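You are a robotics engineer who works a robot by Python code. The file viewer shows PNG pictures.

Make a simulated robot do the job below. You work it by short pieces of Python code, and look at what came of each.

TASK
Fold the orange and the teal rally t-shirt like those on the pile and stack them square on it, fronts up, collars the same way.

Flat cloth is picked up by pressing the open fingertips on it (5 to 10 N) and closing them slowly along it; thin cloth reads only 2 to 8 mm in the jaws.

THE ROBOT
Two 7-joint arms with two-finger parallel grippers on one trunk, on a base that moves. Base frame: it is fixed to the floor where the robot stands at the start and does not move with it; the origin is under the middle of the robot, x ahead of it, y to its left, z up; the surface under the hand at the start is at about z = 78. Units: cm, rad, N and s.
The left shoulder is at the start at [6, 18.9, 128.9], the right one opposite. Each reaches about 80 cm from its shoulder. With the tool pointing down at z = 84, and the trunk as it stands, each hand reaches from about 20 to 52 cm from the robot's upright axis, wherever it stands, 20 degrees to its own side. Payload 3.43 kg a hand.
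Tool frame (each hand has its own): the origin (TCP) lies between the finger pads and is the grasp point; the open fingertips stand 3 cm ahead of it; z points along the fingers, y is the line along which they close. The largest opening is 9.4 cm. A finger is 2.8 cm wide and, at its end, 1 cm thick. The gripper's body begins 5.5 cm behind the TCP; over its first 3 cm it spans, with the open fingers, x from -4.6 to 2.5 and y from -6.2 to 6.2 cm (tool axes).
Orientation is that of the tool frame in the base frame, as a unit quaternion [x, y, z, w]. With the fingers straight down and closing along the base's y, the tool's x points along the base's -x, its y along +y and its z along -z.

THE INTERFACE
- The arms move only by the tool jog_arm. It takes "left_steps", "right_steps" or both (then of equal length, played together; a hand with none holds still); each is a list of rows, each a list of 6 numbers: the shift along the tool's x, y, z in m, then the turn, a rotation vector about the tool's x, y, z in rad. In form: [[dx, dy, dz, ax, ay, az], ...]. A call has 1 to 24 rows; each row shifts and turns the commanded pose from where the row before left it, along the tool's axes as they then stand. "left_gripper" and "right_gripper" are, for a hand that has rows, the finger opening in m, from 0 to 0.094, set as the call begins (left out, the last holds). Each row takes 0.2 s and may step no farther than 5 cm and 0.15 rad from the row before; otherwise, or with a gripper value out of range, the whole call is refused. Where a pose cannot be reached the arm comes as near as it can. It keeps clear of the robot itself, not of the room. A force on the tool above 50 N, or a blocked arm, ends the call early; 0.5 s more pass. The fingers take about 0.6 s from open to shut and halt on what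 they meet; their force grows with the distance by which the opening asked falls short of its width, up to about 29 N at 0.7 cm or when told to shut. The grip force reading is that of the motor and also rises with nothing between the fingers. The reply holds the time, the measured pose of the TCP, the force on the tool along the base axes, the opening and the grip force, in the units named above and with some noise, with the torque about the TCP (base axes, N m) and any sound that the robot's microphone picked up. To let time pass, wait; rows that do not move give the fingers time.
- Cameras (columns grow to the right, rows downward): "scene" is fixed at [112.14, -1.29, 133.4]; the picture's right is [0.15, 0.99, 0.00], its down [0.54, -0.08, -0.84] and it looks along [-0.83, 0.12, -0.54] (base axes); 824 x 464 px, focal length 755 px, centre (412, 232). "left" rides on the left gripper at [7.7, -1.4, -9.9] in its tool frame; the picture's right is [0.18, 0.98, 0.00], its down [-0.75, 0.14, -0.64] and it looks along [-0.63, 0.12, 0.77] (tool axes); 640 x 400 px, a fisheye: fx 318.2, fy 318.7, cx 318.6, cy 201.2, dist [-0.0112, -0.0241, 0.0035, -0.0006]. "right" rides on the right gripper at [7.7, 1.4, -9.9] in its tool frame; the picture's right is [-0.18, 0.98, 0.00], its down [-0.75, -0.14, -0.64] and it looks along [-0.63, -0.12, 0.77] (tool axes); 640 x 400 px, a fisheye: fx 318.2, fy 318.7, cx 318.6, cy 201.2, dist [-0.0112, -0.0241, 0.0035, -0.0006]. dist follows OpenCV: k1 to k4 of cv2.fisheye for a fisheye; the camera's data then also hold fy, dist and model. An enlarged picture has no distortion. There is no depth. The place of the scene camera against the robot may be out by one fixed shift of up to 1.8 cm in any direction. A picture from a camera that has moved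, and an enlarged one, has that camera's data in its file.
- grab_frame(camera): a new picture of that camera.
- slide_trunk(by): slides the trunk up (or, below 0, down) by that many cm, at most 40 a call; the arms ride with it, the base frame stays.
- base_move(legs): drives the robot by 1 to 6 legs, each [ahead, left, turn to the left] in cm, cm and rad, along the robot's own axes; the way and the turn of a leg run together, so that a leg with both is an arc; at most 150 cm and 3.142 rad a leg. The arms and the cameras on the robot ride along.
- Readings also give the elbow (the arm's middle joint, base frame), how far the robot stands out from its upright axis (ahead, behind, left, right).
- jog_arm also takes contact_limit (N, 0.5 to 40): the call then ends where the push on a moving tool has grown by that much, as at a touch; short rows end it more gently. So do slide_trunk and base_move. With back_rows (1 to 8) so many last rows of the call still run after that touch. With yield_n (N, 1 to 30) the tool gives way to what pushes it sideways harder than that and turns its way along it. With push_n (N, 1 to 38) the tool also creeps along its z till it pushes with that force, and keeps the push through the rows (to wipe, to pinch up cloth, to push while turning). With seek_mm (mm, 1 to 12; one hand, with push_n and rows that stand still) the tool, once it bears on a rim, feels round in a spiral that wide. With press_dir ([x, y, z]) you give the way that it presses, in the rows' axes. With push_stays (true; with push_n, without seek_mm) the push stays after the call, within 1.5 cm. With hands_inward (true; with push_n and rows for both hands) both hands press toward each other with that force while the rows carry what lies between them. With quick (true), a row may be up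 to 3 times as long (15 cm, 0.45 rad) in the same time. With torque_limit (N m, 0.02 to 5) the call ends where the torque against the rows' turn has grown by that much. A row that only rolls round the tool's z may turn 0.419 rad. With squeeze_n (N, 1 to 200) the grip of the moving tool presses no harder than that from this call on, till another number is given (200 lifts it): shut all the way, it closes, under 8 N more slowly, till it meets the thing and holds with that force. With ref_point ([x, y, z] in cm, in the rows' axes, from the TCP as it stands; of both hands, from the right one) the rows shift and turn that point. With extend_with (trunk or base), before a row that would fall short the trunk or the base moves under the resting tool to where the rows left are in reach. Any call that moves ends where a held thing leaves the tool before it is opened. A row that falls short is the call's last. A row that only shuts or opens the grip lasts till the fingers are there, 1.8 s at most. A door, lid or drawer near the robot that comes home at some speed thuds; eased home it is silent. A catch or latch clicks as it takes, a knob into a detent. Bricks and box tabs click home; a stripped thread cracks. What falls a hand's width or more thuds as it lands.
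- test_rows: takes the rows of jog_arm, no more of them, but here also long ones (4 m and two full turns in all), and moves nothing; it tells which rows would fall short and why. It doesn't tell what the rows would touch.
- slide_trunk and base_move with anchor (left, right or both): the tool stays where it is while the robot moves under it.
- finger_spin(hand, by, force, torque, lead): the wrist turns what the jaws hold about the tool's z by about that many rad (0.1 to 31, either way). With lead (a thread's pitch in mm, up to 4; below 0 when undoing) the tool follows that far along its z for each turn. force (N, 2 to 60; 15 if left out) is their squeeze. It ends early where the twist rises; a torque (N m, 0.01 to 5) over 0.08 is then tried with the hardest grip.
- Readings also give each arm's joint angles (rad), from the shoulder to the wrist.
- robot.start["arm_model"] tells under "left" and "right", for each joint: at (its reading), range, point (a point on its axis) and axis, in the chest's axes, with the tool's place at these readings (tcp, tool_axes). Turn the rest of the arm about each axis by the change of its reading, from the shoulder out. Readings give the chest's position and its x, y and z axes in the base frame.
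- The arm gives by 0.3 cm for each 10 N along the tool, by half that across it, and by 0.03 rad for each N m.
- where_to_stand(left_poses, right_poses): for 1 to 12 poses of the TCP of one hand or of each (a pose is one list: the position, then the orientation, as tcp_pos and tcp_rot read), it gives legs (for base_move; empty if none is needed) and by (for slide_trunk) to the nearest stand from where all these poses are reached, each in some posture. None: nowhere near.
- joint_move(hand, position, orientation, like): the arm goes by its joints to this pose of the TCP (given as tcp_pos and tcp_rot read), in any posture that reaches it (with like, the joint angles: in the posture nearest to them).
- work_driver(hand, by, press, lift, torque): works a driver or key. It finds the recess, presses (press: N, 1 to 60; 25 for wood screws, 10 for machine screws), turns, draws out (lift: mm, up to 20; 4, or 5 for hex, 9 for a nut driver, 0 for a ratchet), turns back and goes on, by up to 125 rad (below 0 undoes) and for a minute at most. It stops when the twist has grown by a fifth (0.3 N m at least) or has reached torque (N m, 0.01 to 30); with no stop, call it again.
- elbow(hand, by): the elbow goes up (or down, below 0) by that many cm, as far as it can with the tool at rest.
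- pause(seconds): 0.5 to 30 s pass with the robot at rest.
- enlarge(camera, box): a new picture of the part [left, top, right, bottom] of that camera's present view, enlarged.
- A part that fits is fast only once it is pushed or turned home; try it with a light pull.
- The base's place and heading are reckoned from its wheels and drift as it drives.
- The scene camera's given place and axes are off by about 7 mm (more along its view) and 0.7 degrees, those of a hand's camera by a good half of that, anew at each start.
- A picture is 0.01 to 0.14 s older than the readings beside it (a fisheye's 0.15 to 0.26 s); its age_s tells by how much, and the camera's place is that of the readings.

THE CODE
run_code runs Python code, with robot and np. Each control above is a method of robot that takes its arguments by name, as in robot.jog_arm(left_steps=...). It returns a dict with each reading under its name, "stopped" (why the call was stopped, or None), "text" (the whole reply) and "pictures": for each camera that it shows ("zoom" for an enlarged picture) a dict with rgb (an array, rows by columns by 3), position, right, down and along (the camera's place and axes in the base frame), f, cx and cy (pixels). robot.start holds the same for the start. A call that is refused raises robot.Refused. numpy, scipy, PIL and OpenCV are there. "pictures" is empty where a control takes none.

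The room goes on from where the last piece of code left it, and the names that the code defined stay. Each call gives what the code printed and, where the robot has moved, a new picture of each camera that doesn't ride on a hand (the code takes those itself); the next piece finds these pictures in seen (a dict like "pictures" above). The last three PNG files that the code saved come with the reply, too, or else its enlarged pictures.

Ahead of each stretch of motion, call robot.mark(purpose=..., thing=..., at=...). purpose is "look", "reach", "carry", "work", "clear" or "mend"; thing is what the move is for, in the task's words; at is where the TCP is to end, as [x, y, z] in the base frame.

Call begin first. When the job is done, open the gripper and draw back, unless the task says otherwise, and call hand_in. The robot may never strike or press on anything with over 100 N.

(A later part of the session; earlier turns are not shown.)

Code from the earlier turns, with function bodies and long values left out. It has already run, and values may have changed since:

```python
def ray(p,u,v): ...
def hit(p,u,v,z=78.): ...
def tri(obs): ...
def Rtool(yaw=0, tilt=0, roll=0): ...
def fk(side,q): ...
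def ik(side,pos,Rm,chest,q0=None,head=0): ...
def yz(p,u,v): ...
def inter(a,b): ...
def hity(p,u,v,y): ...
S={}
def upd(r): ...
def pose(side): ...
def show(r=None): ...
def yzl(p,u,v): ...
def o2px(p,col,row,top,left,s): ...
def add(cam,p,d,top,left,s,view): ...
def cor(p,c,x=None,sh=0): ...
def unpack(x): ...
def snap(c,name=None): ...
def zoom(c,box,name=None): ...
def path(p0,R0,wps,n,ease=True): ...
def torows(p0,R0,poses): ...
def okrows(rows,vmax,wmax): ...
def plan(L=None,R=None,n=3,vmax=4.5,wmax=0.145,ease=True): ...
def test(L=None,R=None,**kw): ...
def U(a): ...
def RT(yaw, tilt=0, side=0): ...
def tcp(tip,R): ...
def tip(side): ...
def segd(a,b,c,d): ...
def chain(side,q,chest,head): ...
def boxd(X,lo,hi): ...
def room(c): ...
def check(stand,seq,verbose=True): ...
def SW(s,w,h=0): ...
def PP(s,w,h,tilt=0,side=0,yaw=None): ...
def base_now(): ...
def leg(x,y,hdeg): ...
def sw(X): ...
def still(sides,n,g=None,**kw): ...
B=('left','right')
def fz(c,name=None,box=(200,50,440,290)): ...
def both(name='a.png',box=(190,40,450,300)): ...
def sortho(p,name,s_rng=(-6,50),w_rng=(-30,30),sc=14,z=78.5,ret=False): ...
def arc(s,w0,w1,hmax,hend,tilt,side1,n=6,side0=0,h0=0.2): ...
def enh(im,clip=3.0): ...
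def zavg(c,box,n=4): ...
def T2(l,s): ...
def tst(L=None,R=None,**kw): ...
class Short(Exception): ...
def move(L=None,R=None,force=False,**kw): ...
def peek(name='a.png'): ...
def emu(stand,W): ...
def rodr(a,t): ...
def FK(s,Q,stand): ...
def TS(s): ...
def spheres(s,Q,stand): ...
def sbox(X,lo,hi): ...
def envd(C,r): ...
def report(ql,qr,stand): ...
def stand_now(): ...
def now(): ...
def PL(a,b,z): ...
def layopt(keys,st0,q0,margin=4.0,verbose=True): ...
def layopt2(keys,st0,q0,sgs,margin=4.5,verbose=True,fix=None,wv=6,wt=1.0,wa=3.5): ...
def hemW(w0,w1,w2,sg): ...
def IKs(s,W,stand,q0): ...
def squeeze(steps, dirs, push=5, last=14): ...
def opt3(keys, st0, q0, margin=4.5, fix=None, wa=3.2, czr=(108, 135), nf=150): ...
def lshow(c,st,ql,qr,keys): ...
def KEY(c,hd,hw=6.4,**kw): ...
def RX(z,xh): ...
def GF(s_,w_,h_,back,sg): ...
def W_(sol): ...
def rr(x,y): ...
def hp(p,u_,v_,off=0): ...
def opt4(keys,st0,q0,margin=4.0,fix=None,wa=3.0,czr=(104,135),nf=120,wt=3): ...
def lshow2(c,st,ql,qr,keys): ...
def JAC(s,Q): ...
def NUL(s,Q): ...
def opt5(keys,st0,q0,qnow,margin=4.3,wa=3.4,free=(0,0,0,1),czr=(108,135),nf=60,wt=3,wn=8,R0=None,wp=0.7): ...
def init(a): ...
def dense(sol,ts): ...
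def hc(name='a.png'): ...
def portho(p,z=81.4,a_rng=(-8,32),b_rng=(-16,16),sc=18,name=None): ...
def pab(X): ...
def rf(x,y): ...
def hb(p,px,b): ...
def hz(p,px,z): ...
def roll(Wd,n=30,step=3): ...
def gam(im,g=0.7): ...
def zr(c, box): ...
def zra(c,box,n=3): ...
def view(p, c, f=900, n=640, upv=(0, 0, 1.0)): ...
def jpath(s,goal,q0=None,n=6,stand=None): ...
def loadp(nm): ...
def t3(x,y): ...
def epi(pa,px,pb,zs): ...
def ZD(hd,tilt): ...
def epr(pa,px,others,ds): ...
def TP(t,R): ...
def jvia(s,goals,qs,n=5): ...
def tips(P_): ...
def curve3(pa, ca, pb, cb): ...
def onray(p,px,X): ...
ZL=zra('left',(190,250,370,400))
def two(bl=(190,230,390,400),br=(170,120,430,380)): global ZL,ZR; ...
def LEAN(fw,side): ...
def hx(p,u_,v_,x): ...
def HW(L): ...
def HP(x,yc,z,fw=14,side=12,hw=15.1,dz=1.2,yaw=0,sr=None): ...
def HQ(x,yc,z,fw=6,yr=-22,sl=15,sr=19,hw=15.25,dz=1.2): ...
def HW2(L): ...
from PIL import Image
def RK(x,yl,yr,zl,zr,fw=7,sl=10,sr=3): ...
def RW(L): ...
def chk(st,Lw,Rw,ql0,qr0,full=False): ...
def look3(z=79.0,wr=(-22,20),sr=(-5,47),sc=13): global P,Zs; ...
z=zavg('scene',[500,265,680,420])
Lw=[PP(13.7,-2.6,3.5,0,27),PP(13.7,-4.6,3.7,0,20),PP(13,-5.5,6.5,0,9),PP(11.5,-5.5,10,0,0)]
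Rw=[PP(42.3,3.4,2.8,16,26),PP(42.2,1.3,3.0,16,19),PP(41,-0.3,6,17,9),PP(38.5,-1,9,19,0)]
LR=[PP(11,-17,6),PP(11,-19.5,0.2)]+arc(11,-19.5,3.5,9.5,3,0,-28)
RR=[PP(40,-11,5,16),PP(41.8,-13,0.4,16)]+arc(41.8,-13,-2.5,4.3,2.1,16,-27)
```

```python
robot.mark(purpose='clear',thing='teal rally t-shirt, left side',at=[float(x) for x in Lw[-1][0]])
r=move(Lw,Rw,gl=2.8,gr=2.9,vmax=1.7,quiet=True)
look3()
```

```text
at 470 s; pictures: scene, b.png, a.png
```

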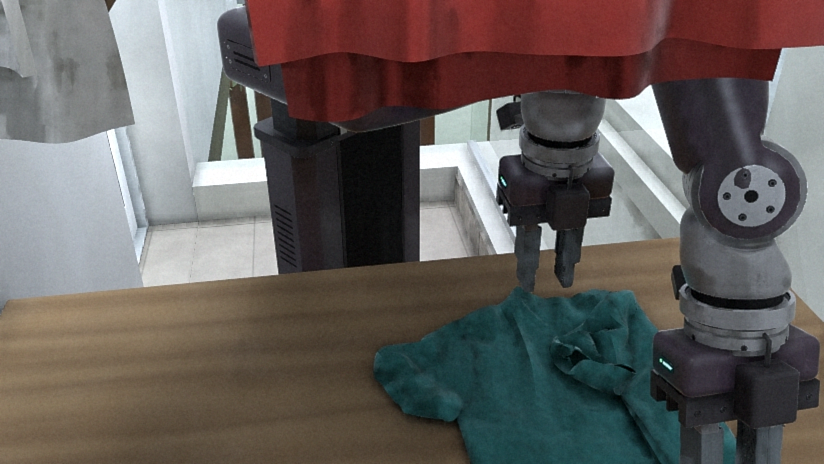

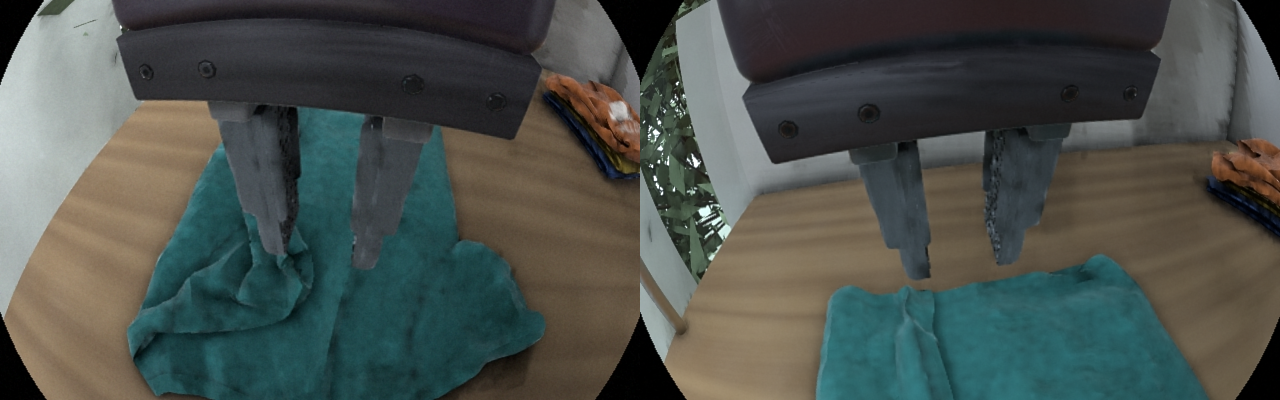

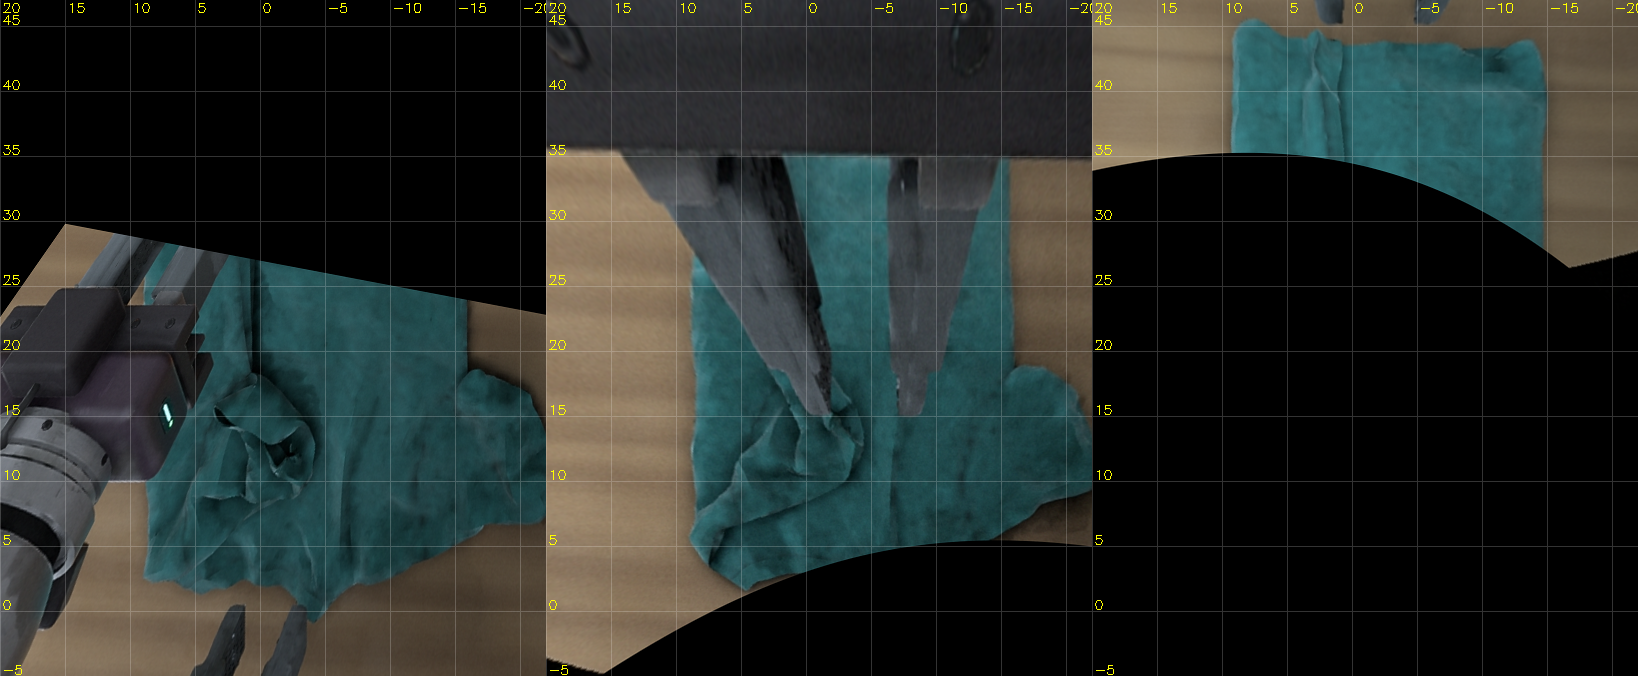

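```python
Z1=zavg('scene',[520,280,680,420]); Image.fromarray(enh(gam(Z1['rgb']),2)).save('c.png')
two((120,190,330,400),(200,230,370,400))
```

```text
at 470 s; pictures: c.png, a.png
```

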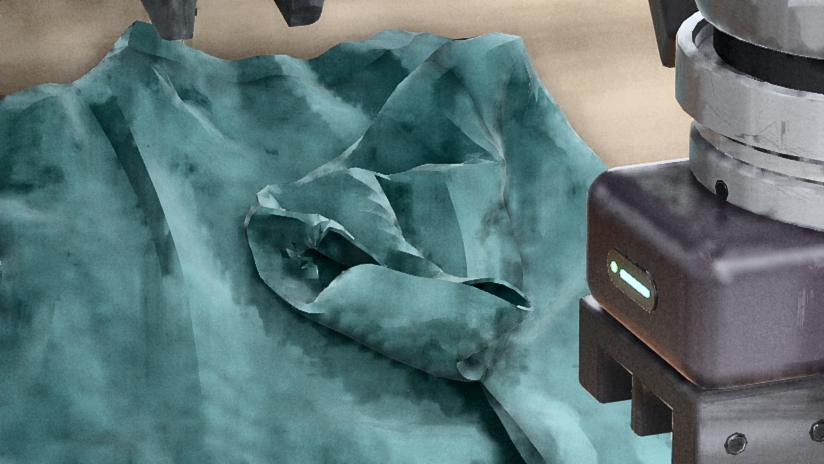

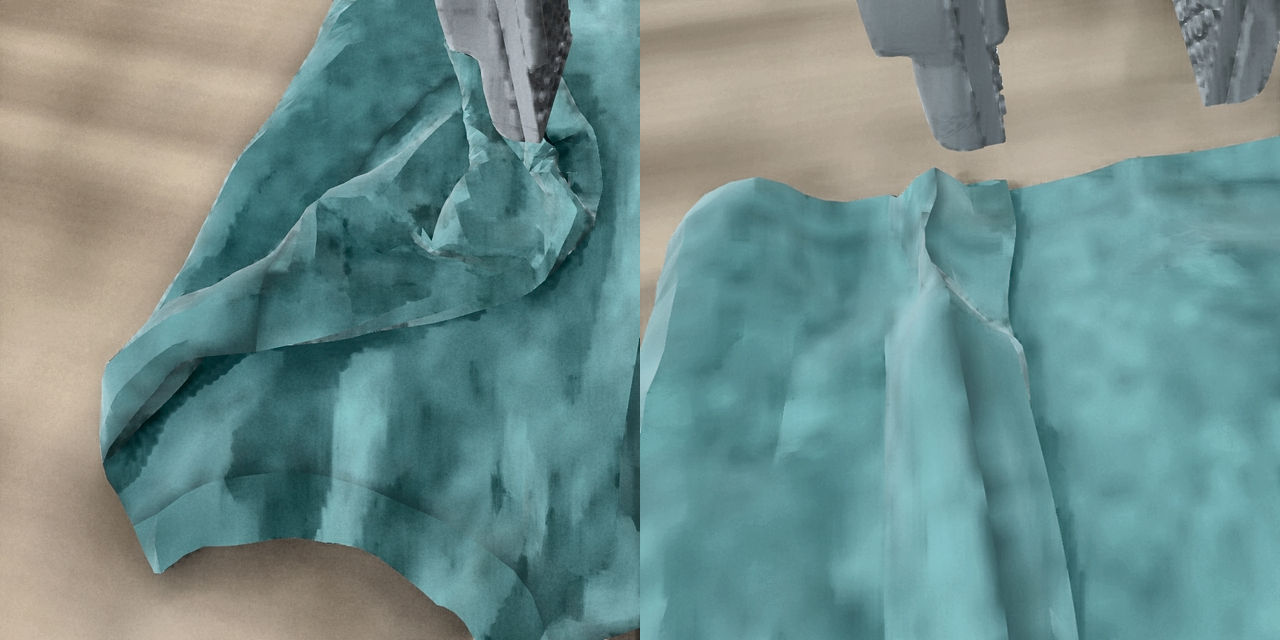

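```python
for nm,a,b in [('upper corner',(378,174),(422,240)),('upper corner2',(352,170),(440,258)),('lower corner',(528,305),(450,48)),('ridge',(503,162),(318,203)),('tipfold',(260,195),(545,283)),('cuffmid',(322,232),(530,170)),('outer',(247,232),(595,215)),('shoulder',(520,38),(103,375))]:
    X,e=tri([(Z1,*a),(ZL,*rr(*b))]); print(nm,sw(X),round(X[2]-78.2,1),round(e[0],2))
```

```text
upper corner [10.4  0.6] 2.3 0.07
upper corner2 [10.  -0.2] 2.2 0.07
lower corner [17.5  2.2] 2.7 0.13
ridge [11.   4.4] 2.5 0.11
tipfold [10.  -3.3] 1.6 0.03
cuffmid [13.1 -2.3] 2.6 0.15
outer [12.2 -4.5] 2.2 0.02
shoulder [5.3 7.5] 2.8 0.04
at 470 s; pictures: none, as the robot has not moved
```

```python
preL=PP(12,-18.5,6.5); preR=PP(39.5,-11.5,5.5,16)
robot.mark(purpose='reach',thing='teal rally t-shirt, right sleeve and hem corner',at=[float(x) for x in preL[0]])
r=upd(robot.base_move(legs=[leg(21.3,14.8,32.5)])); print(r['stopped']); print(stand_now())
Q=roll({'left':[preL],'right':[preR]},n=12,step=4); print(tst([preL],[preR]))
```

```text
None
(21.44, 14.36, np.float64(32.595113819782924), 120.1)
left ikerr 0.0 [-1.14  0.91  0.54  1.08  0.    0.6   0.59]
right ikerr 0.0 [ 0.23  0.77  0.79  1.11 -0.4   0.23  0.69]
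L glass 16.5 table 16.7 | R line 8.0 shelf 9.7 |  arms 5.8
L table 15.6 glass 16.5 | R line 7.2 shelf 9.7 |  arms 4.7
L table 14.4 glass 16.5 | R line 6.2 shelf 9.7 |  arms 3.3
(True, 'every row is in reach')
at 471 s; pictures: scene
```

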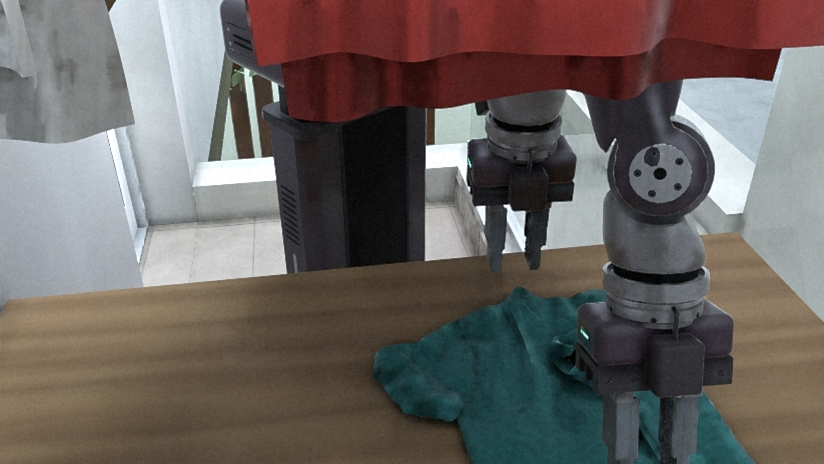

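```python
Pa={c:snap(c) for c in B}; ZLa=zra('left',(400,200,600,400)); Image.fromarray(enh(gam(ZLa['rgb'][::-1,::-1],.6),2)).save('c.png')
r=move([preL],[preR],vmax=3,quiet=True); show()
P={c:snap(c) for c in B}
two((220,190,430,400),(220,190,430,400))
a=sortho(P['left'],None,s_rng=(2,24),w_rng=(-28,-6),sc=26,z=79.0,ret=True)
b=sortho(P['right'],None,s_rng=(28,50),w_rng=(-20,2),sc=26,z=78.8,ret=True)
Image.fromarray(np.hstack([a,b])).save('b.png')
```

```text
left [55.7   8.02 87.68] z [ 0.  0. -1.] y [-0.02  1.    0.  ] F [0.0, -0.1, 0.5] gap 2.81 g 0.1 elb [40.08, 18.01, 129.01] q [-1.14  0.9   0.55  1.09  0.    0.6   0.6 ]
right [82.21 15.59 86.58] z [ 0.28  0.01 -0.96] y [-0.02  1.    0.  ] F [-0.6, 0.4, -0.2] gap 2.94 g 0.0 elb [61.81, 10.52, 129.38] q [ 0.24  0.74  0.78  1.14 -0.4   0.22  0.7 ]
base [20.99, 14.25, 0.571] chest [21.51, 14.25, 120.12] t 472.8
at 473 s; pictures: scene, c.png, a.png, b.png
```

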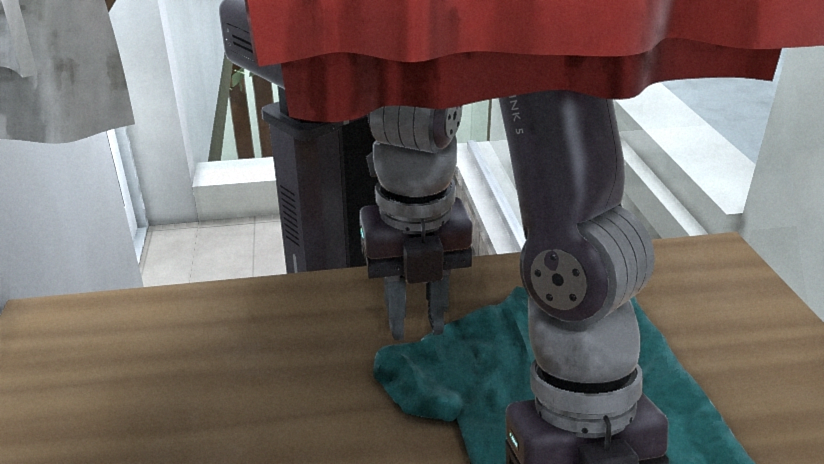

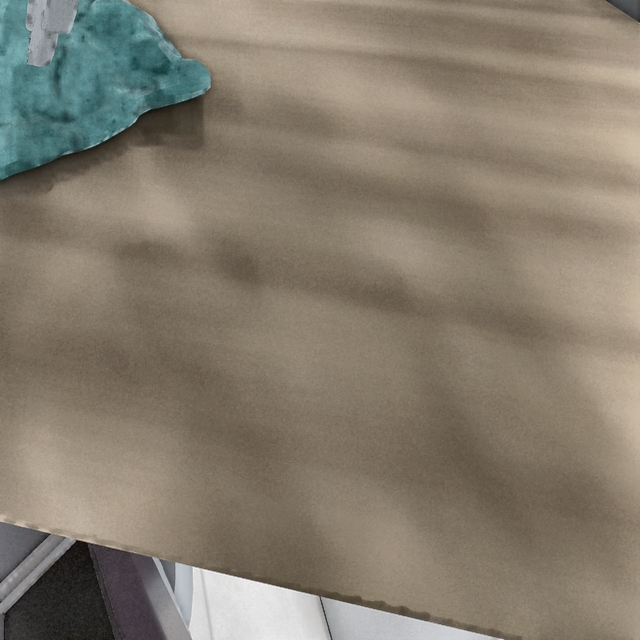

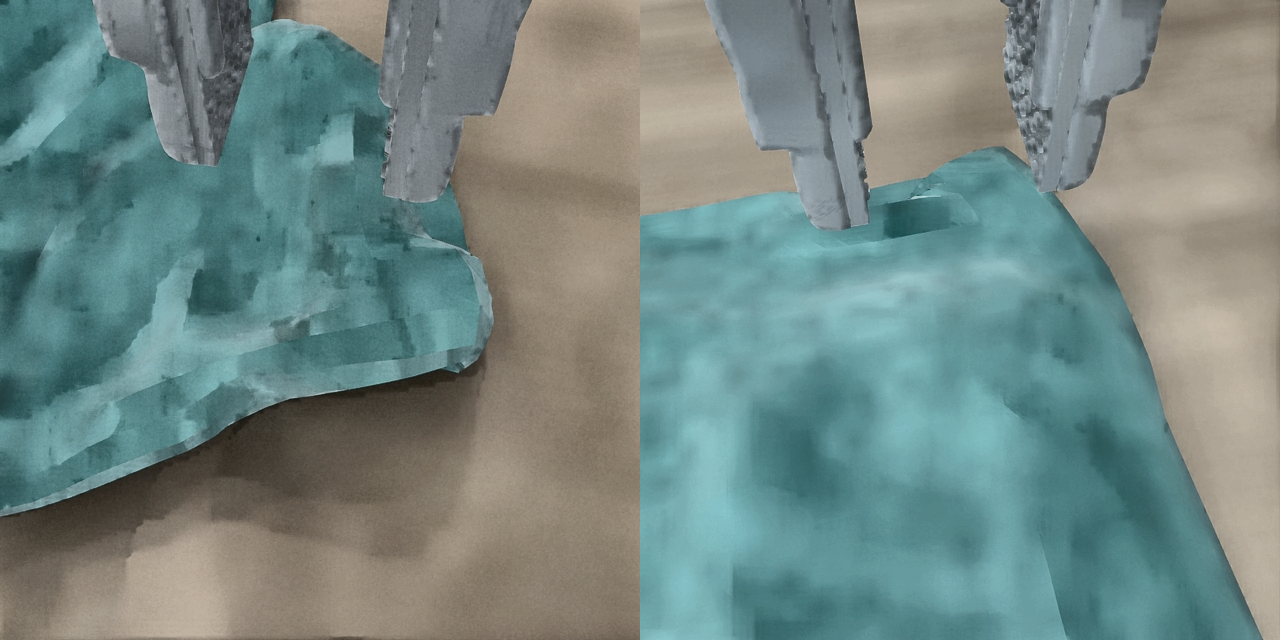

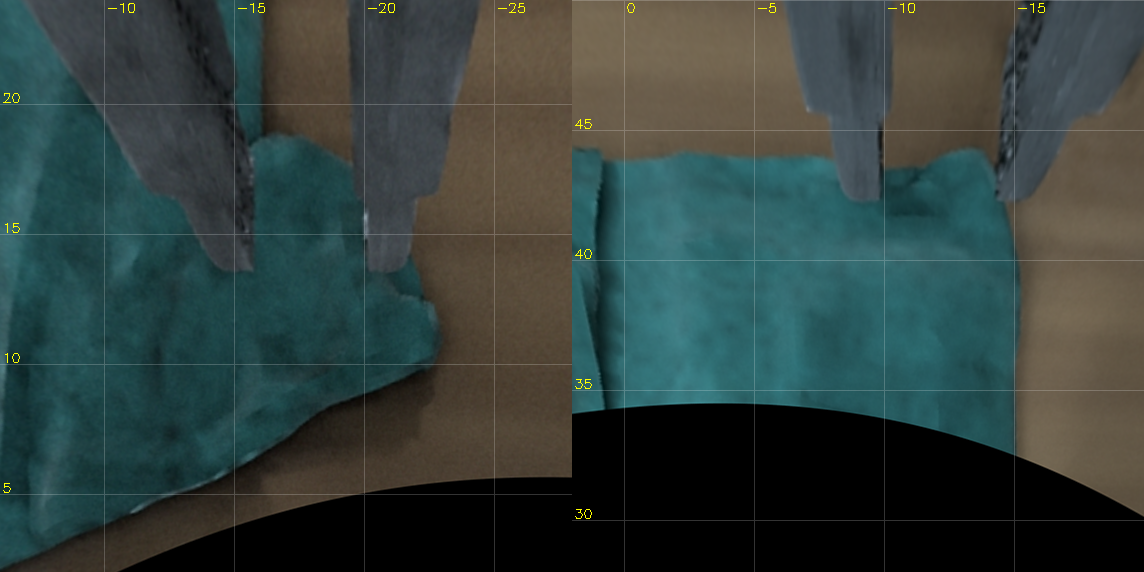

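```python
Lw=[PP(12.3,-20.1,3.6),PP(12.3,-20.3,1.0)]; Rw=[PP(40.5,-12.7,3.6,16),PP(41.0,-13.05,1.3,16)]
Q=roll({'left':Lw,'right':Rw},n=8,step=4); print(tst(Lw,Rw))
robot.mark(purpose='reach',thing='teal rally t-shirt, right sleeve and hem corner',at=[float(x) for x in Lw[-1][0]])
move(Lw,Rw,vmax=1.8,quiet=True); print(S['left_ft_force'],S['right_ft_force'])
r=still(B,7,push_n=7); print(r['stopped'],sw(tip('left')),tip('left')[2],S['left_ft_force'],sw(tip('right')),tip('right')[2],S['right_ft_force'])
two((190,130,450,390),(190,130,450,390))
```

```text
left ikerr 0.0 [-1.16  1.12  0.49  0.93  0.    0.59  0.61]
right ikerr 0.0 [ 0.27  0.94  0.73  1.02 -0.39  0.2   0.65]
L table 11.8 glass 16.6 | R line 6.3 shelf 9.6 |  arms 2.9
L table 8.9 glass 16.6 | R line 7.1 table 8.8 |  arms 3.1
(True, 'every row is in reach')
[-0.2, 0.0, 0.5] [-0.5, 0.2, 0.2]
None [ 12.3 -20.3] 78.46002399644851 [0.0, 0.9, 5.9] [ 41.3 -13.1] 78.51434255333415 [-1.0, -0.5, 6.2]
at 476 s; pictures: scene, a.png
```

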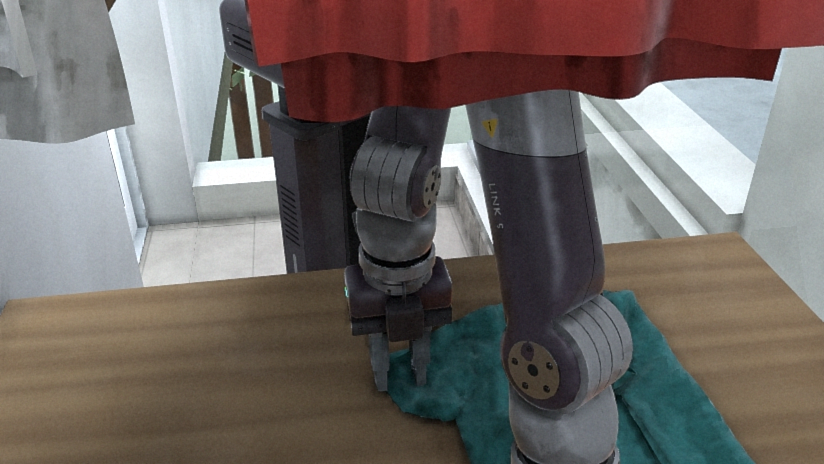

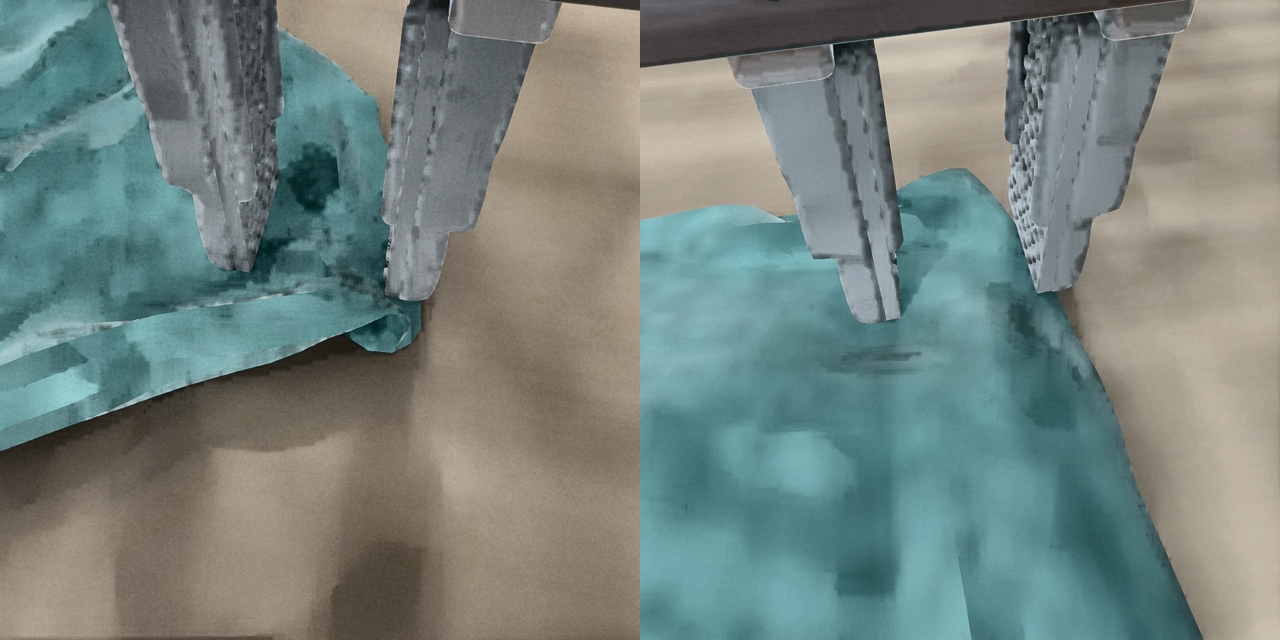

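```python
robot.mark(purpose='work',thing='teal rally t-shirt, pinch the right edge',at=[float(x) for x in pose('left')[0]])
r=still(B,6,g=0,push_n=7,squeeze_n=7.5); show(r); print(sw(tip('left')),tip('left')[2],sw(tip('right')),tip('right')[2])
look3(z=79.2,wr=(-25,14))
two((190,130,450,390),(190,130,450,390)); import shutil; shutil.copy('a.png','c.png'); look3(z=79.2,wr=(-25,14))
```

```text
left [56.02  6.23 81.47] z [ 0. -0. -1.] y [-0.02  1.   -0.  ] F [-0.3, -0.8, 6.7] gap 0.49 g 9.0 elb [40.9, 16.51, 122.89] q [-1.17  1.14  0.49  0.92 -0.    0.59  0.62]
right [84.15 14.14 81.37] z [ 0.28  0.01 -0.96] y [-0.02  1.    0.  ] F [-0.3, 1.3, 6.5] gap 0.49 g 8.8 elb [63.89, 9.69, 124.29] q [ 0.28  0.98  0.7   1.   -0.36  0.2   0.61]
base [20.99, 14.25, 0.571] chest [21.39, 14.27, 120.1] t 478.7
[ 12.3 -20.3] 78.47002999622048 [ 41.4 -13. ] 78.48936791458608
at 479 s; pictures: scene, c.png, b.png, a.png
```

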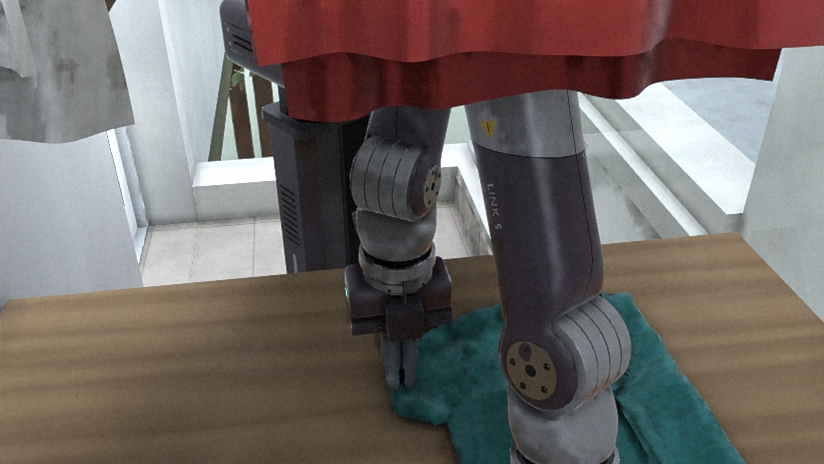

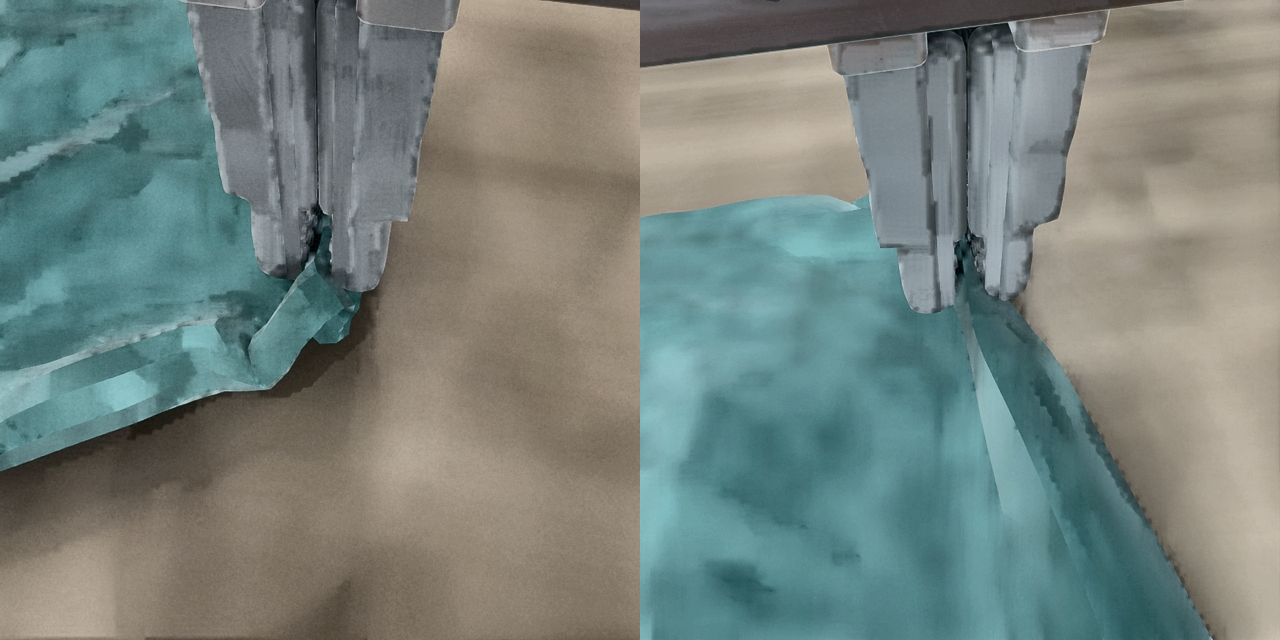

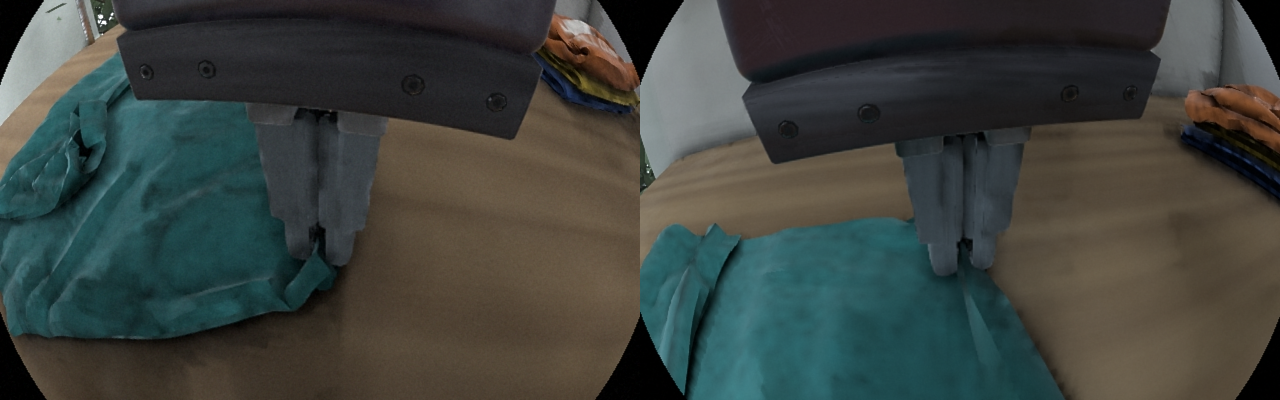

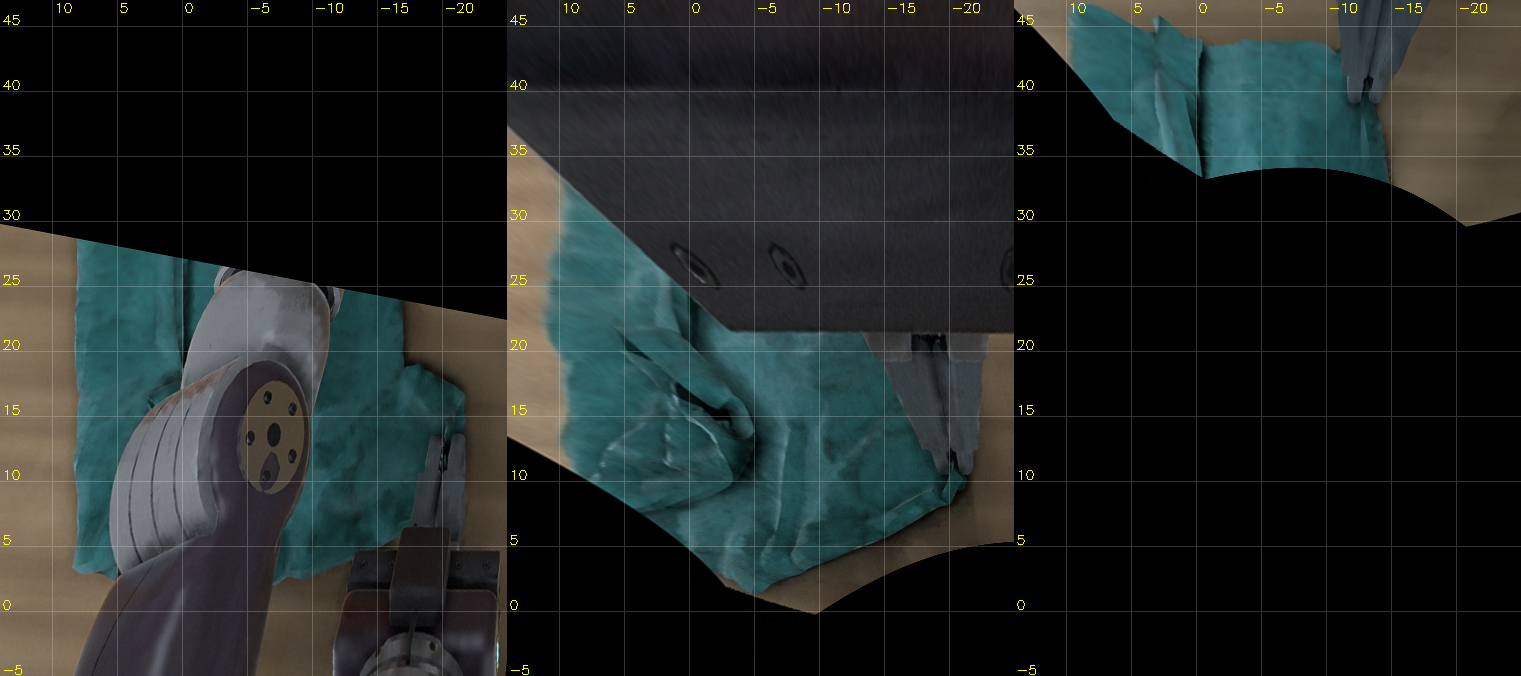

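```python
Lw=arc(12.3,-20.3,3.6,9.9,4.0,0,-28); Rw=arc(41.4,-13.0,-3.3,3.9,2.5,16,-26,h0=0.5)
Q=roll({'left':Lw,'right':Rw},n=24,step=4); ok=tst(Lw,Rw,vmax=2.5,wmax=0.07); print(ok); print(np.array(Q['right'])[:,5].round(2))
```

```text
left ikerr 0.0 [-0.37  0.76  0.95  1.03  0.83  0.68 -0.91]
right ikerr 0.0 [-0.09  1.42  0.28  0.67 -0.67  0.94  1.02]
L table 13.3 glass 16.6 | R line 6.5 shelf 9.6 |  arms 3.6
L table 16.4 glass 16.6 | R line 6.5 shelf 9.6 |  arms 4.8
L glass 16.6 table 17.7 | R line 6.7 shelf 9.6 |  arms 6.0
L glass 16.6 table 17.0 | R line 7.4 shelf 9.6 |  arms 8.4
L table 14.3 glass 14.4 | R line 8.7 shelf 9.6 |  arms 11.2
L table 8.9 glass 11.3 | R table 7.3 shelf 9.6 |  arms 11.1
(True, 'every row is in reach')
[0.21 0.23 0.25 0.27 0.3  0.33 0.37 0.4  0.44 0.48 0.51 0.55 0.59 0.63
 0.67 0.71 0.75 0.79 0.83 0.87 0.91 0.93 0.94 0.94]
at 479 s; pictures: scene
```

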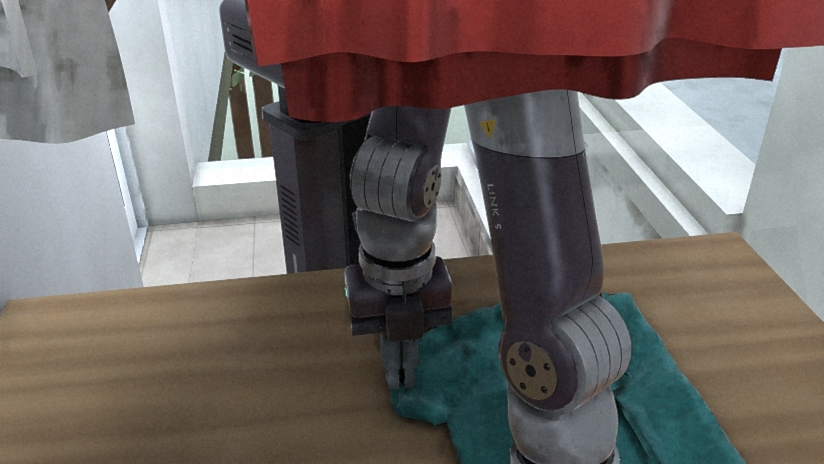

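```python
Rw=arc(41.4,-13.0,-3.3,3.9,2.5,16,-24.5,h0=0.5)
robot.mark(purpose='work',thing='teal rally t-shirt, fold the right side in',at=[float(x) for x in Lw[-1][0]])
r=move(Lw,Rw,vmax=2.5,wmax=0.07,squeeze_n=14)
two((250,150,500,400),(200,170,430,400)); shutil.copy('a.png','c.png'); look3(z=79.4,wr=(-16,14))
```

```text
left [55.52 31.65 84.58] z [ 0.01 -0.47 -0.88] y [-0.01  0.88 -0.47] F [0.2, 0.1, 0.3] gap 0.42 g 12.8 elb [41.91, 38.6, 126.9] q [-0.38  0.75  0.92  1.08  0.84  0.66 -0.92]
right [83.91 25.06 82.95] z [ 0.28 -0.4  -0.87] y [-0.02  0.91 -0.42] F [-0.7, 0.1, 0.1] gap 0.44 g 13.2 elb [60.79, 20.12, 117.99] q [-0.08  1.34  0.41  0.61 -0.66  0.92  1.  ]
base [20.99, 14.25, 0.571] chest [21.5, 14.47, 119.98] t 483.2
err {'left': (array([ 0.03,  0.09, -0.27]), 0.005), 'right': (array([ 0.  ,  0.01, -0.37]), 0.011)}
at 483 s; pictures: scene, c.png, b.png, a.png
```

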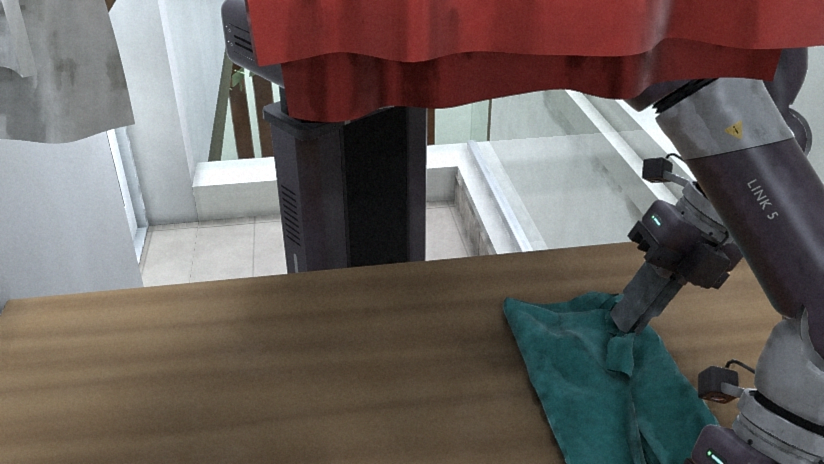

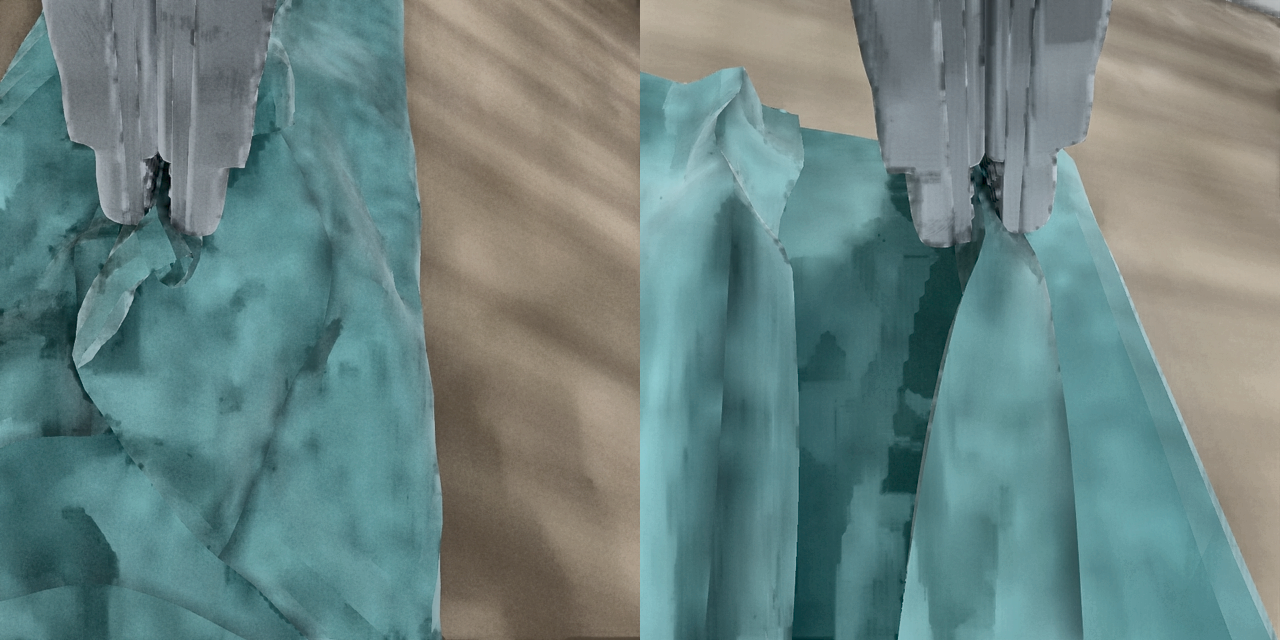

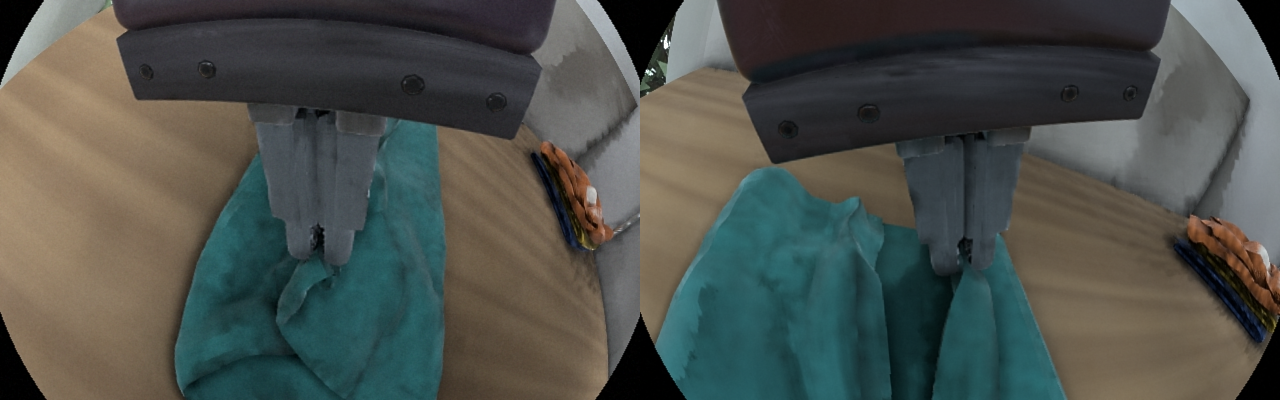

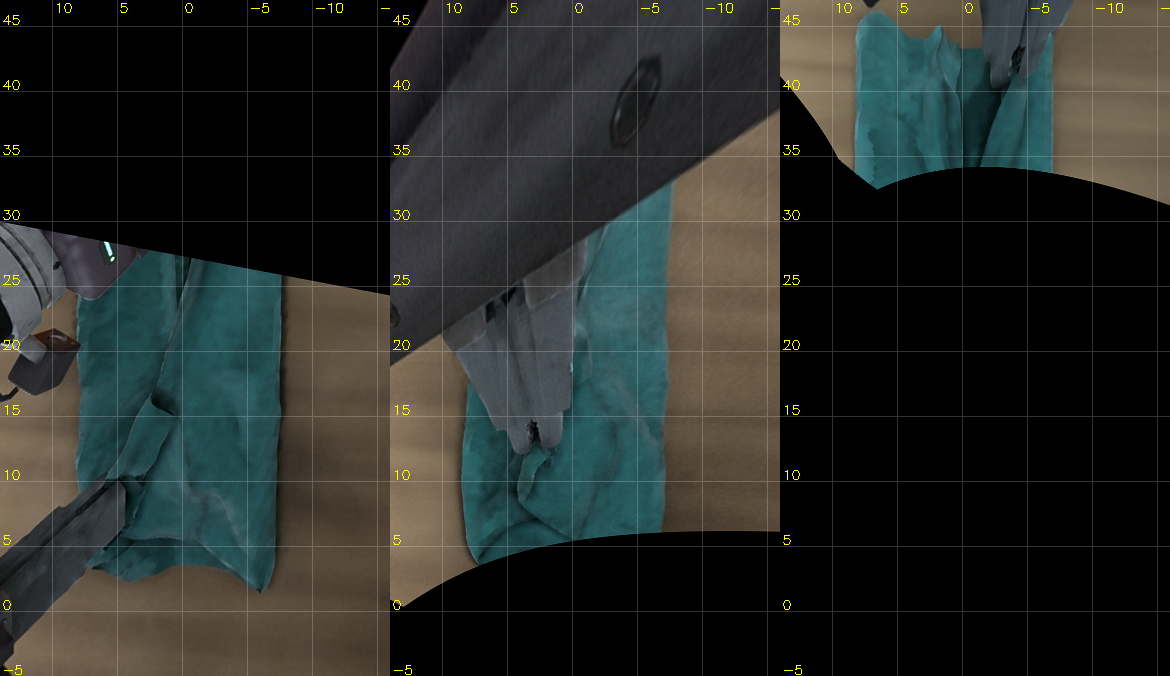

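```python
Lw=[PP(12.3,4.1,4.5,0,-27),PP(12.3,5.8,5.0,0,-22),PP(12,7,8,0,-12),PP(11,7,11.5,0,0)]
Rw=[PP(41.4,-2.9,3.1,16,-24),PP(41.3,-1.3,3.4,16,-19),PP(40,-0.5,6.3,17,-10),PP(36,-1,9.5,19,0)]
print(tst(Lw,Rw,vmax=1.8))
robot.mark(purpose='clear',thing='teal rally t-shirt, right side',at=[float(x) for x in Lw[-1][0]])
r=move(Lw,Rw,gl=3.0,gr=3.0,vmax=1.8,quiet=True)
look3(z=79.4,wr=(-16,14))
Z1=zavg('scene',[490,270,720,464]); Image.fromarray(enh(gam(Z1['rgb']),2)).save('c.png'); show()
```

```text
(True, 'every row is in reach')
left [54.23 33.55 92.68] z [-0. -0. -1.] y [-0.02  1.   -0.  ] F [0.0, -0.2, 0.4] gap 3.02 g 0.0 elb [39.41, 33.5, 136.71] q [-0.57  0.47  0.76  1.48  0.    0.44  0.02]
right [78.26 26.02 90.44] z [ 0.33  0.01 -0.94] y [-0.02  1.    0.  ] F [-0.3, 0.3, 0.0] gap 3.04 g 0.0 elb [57.2, 16.01, 131.51] q [-0.04  0.61  0.87  1.12 -0.61  0.32  1.14]
base [20.99, 14.25, 0.571] chest [21.43, 14.42, 120.0] t 485.7
at 486 s; pictures: scene, b.png, a.png, c.png
```

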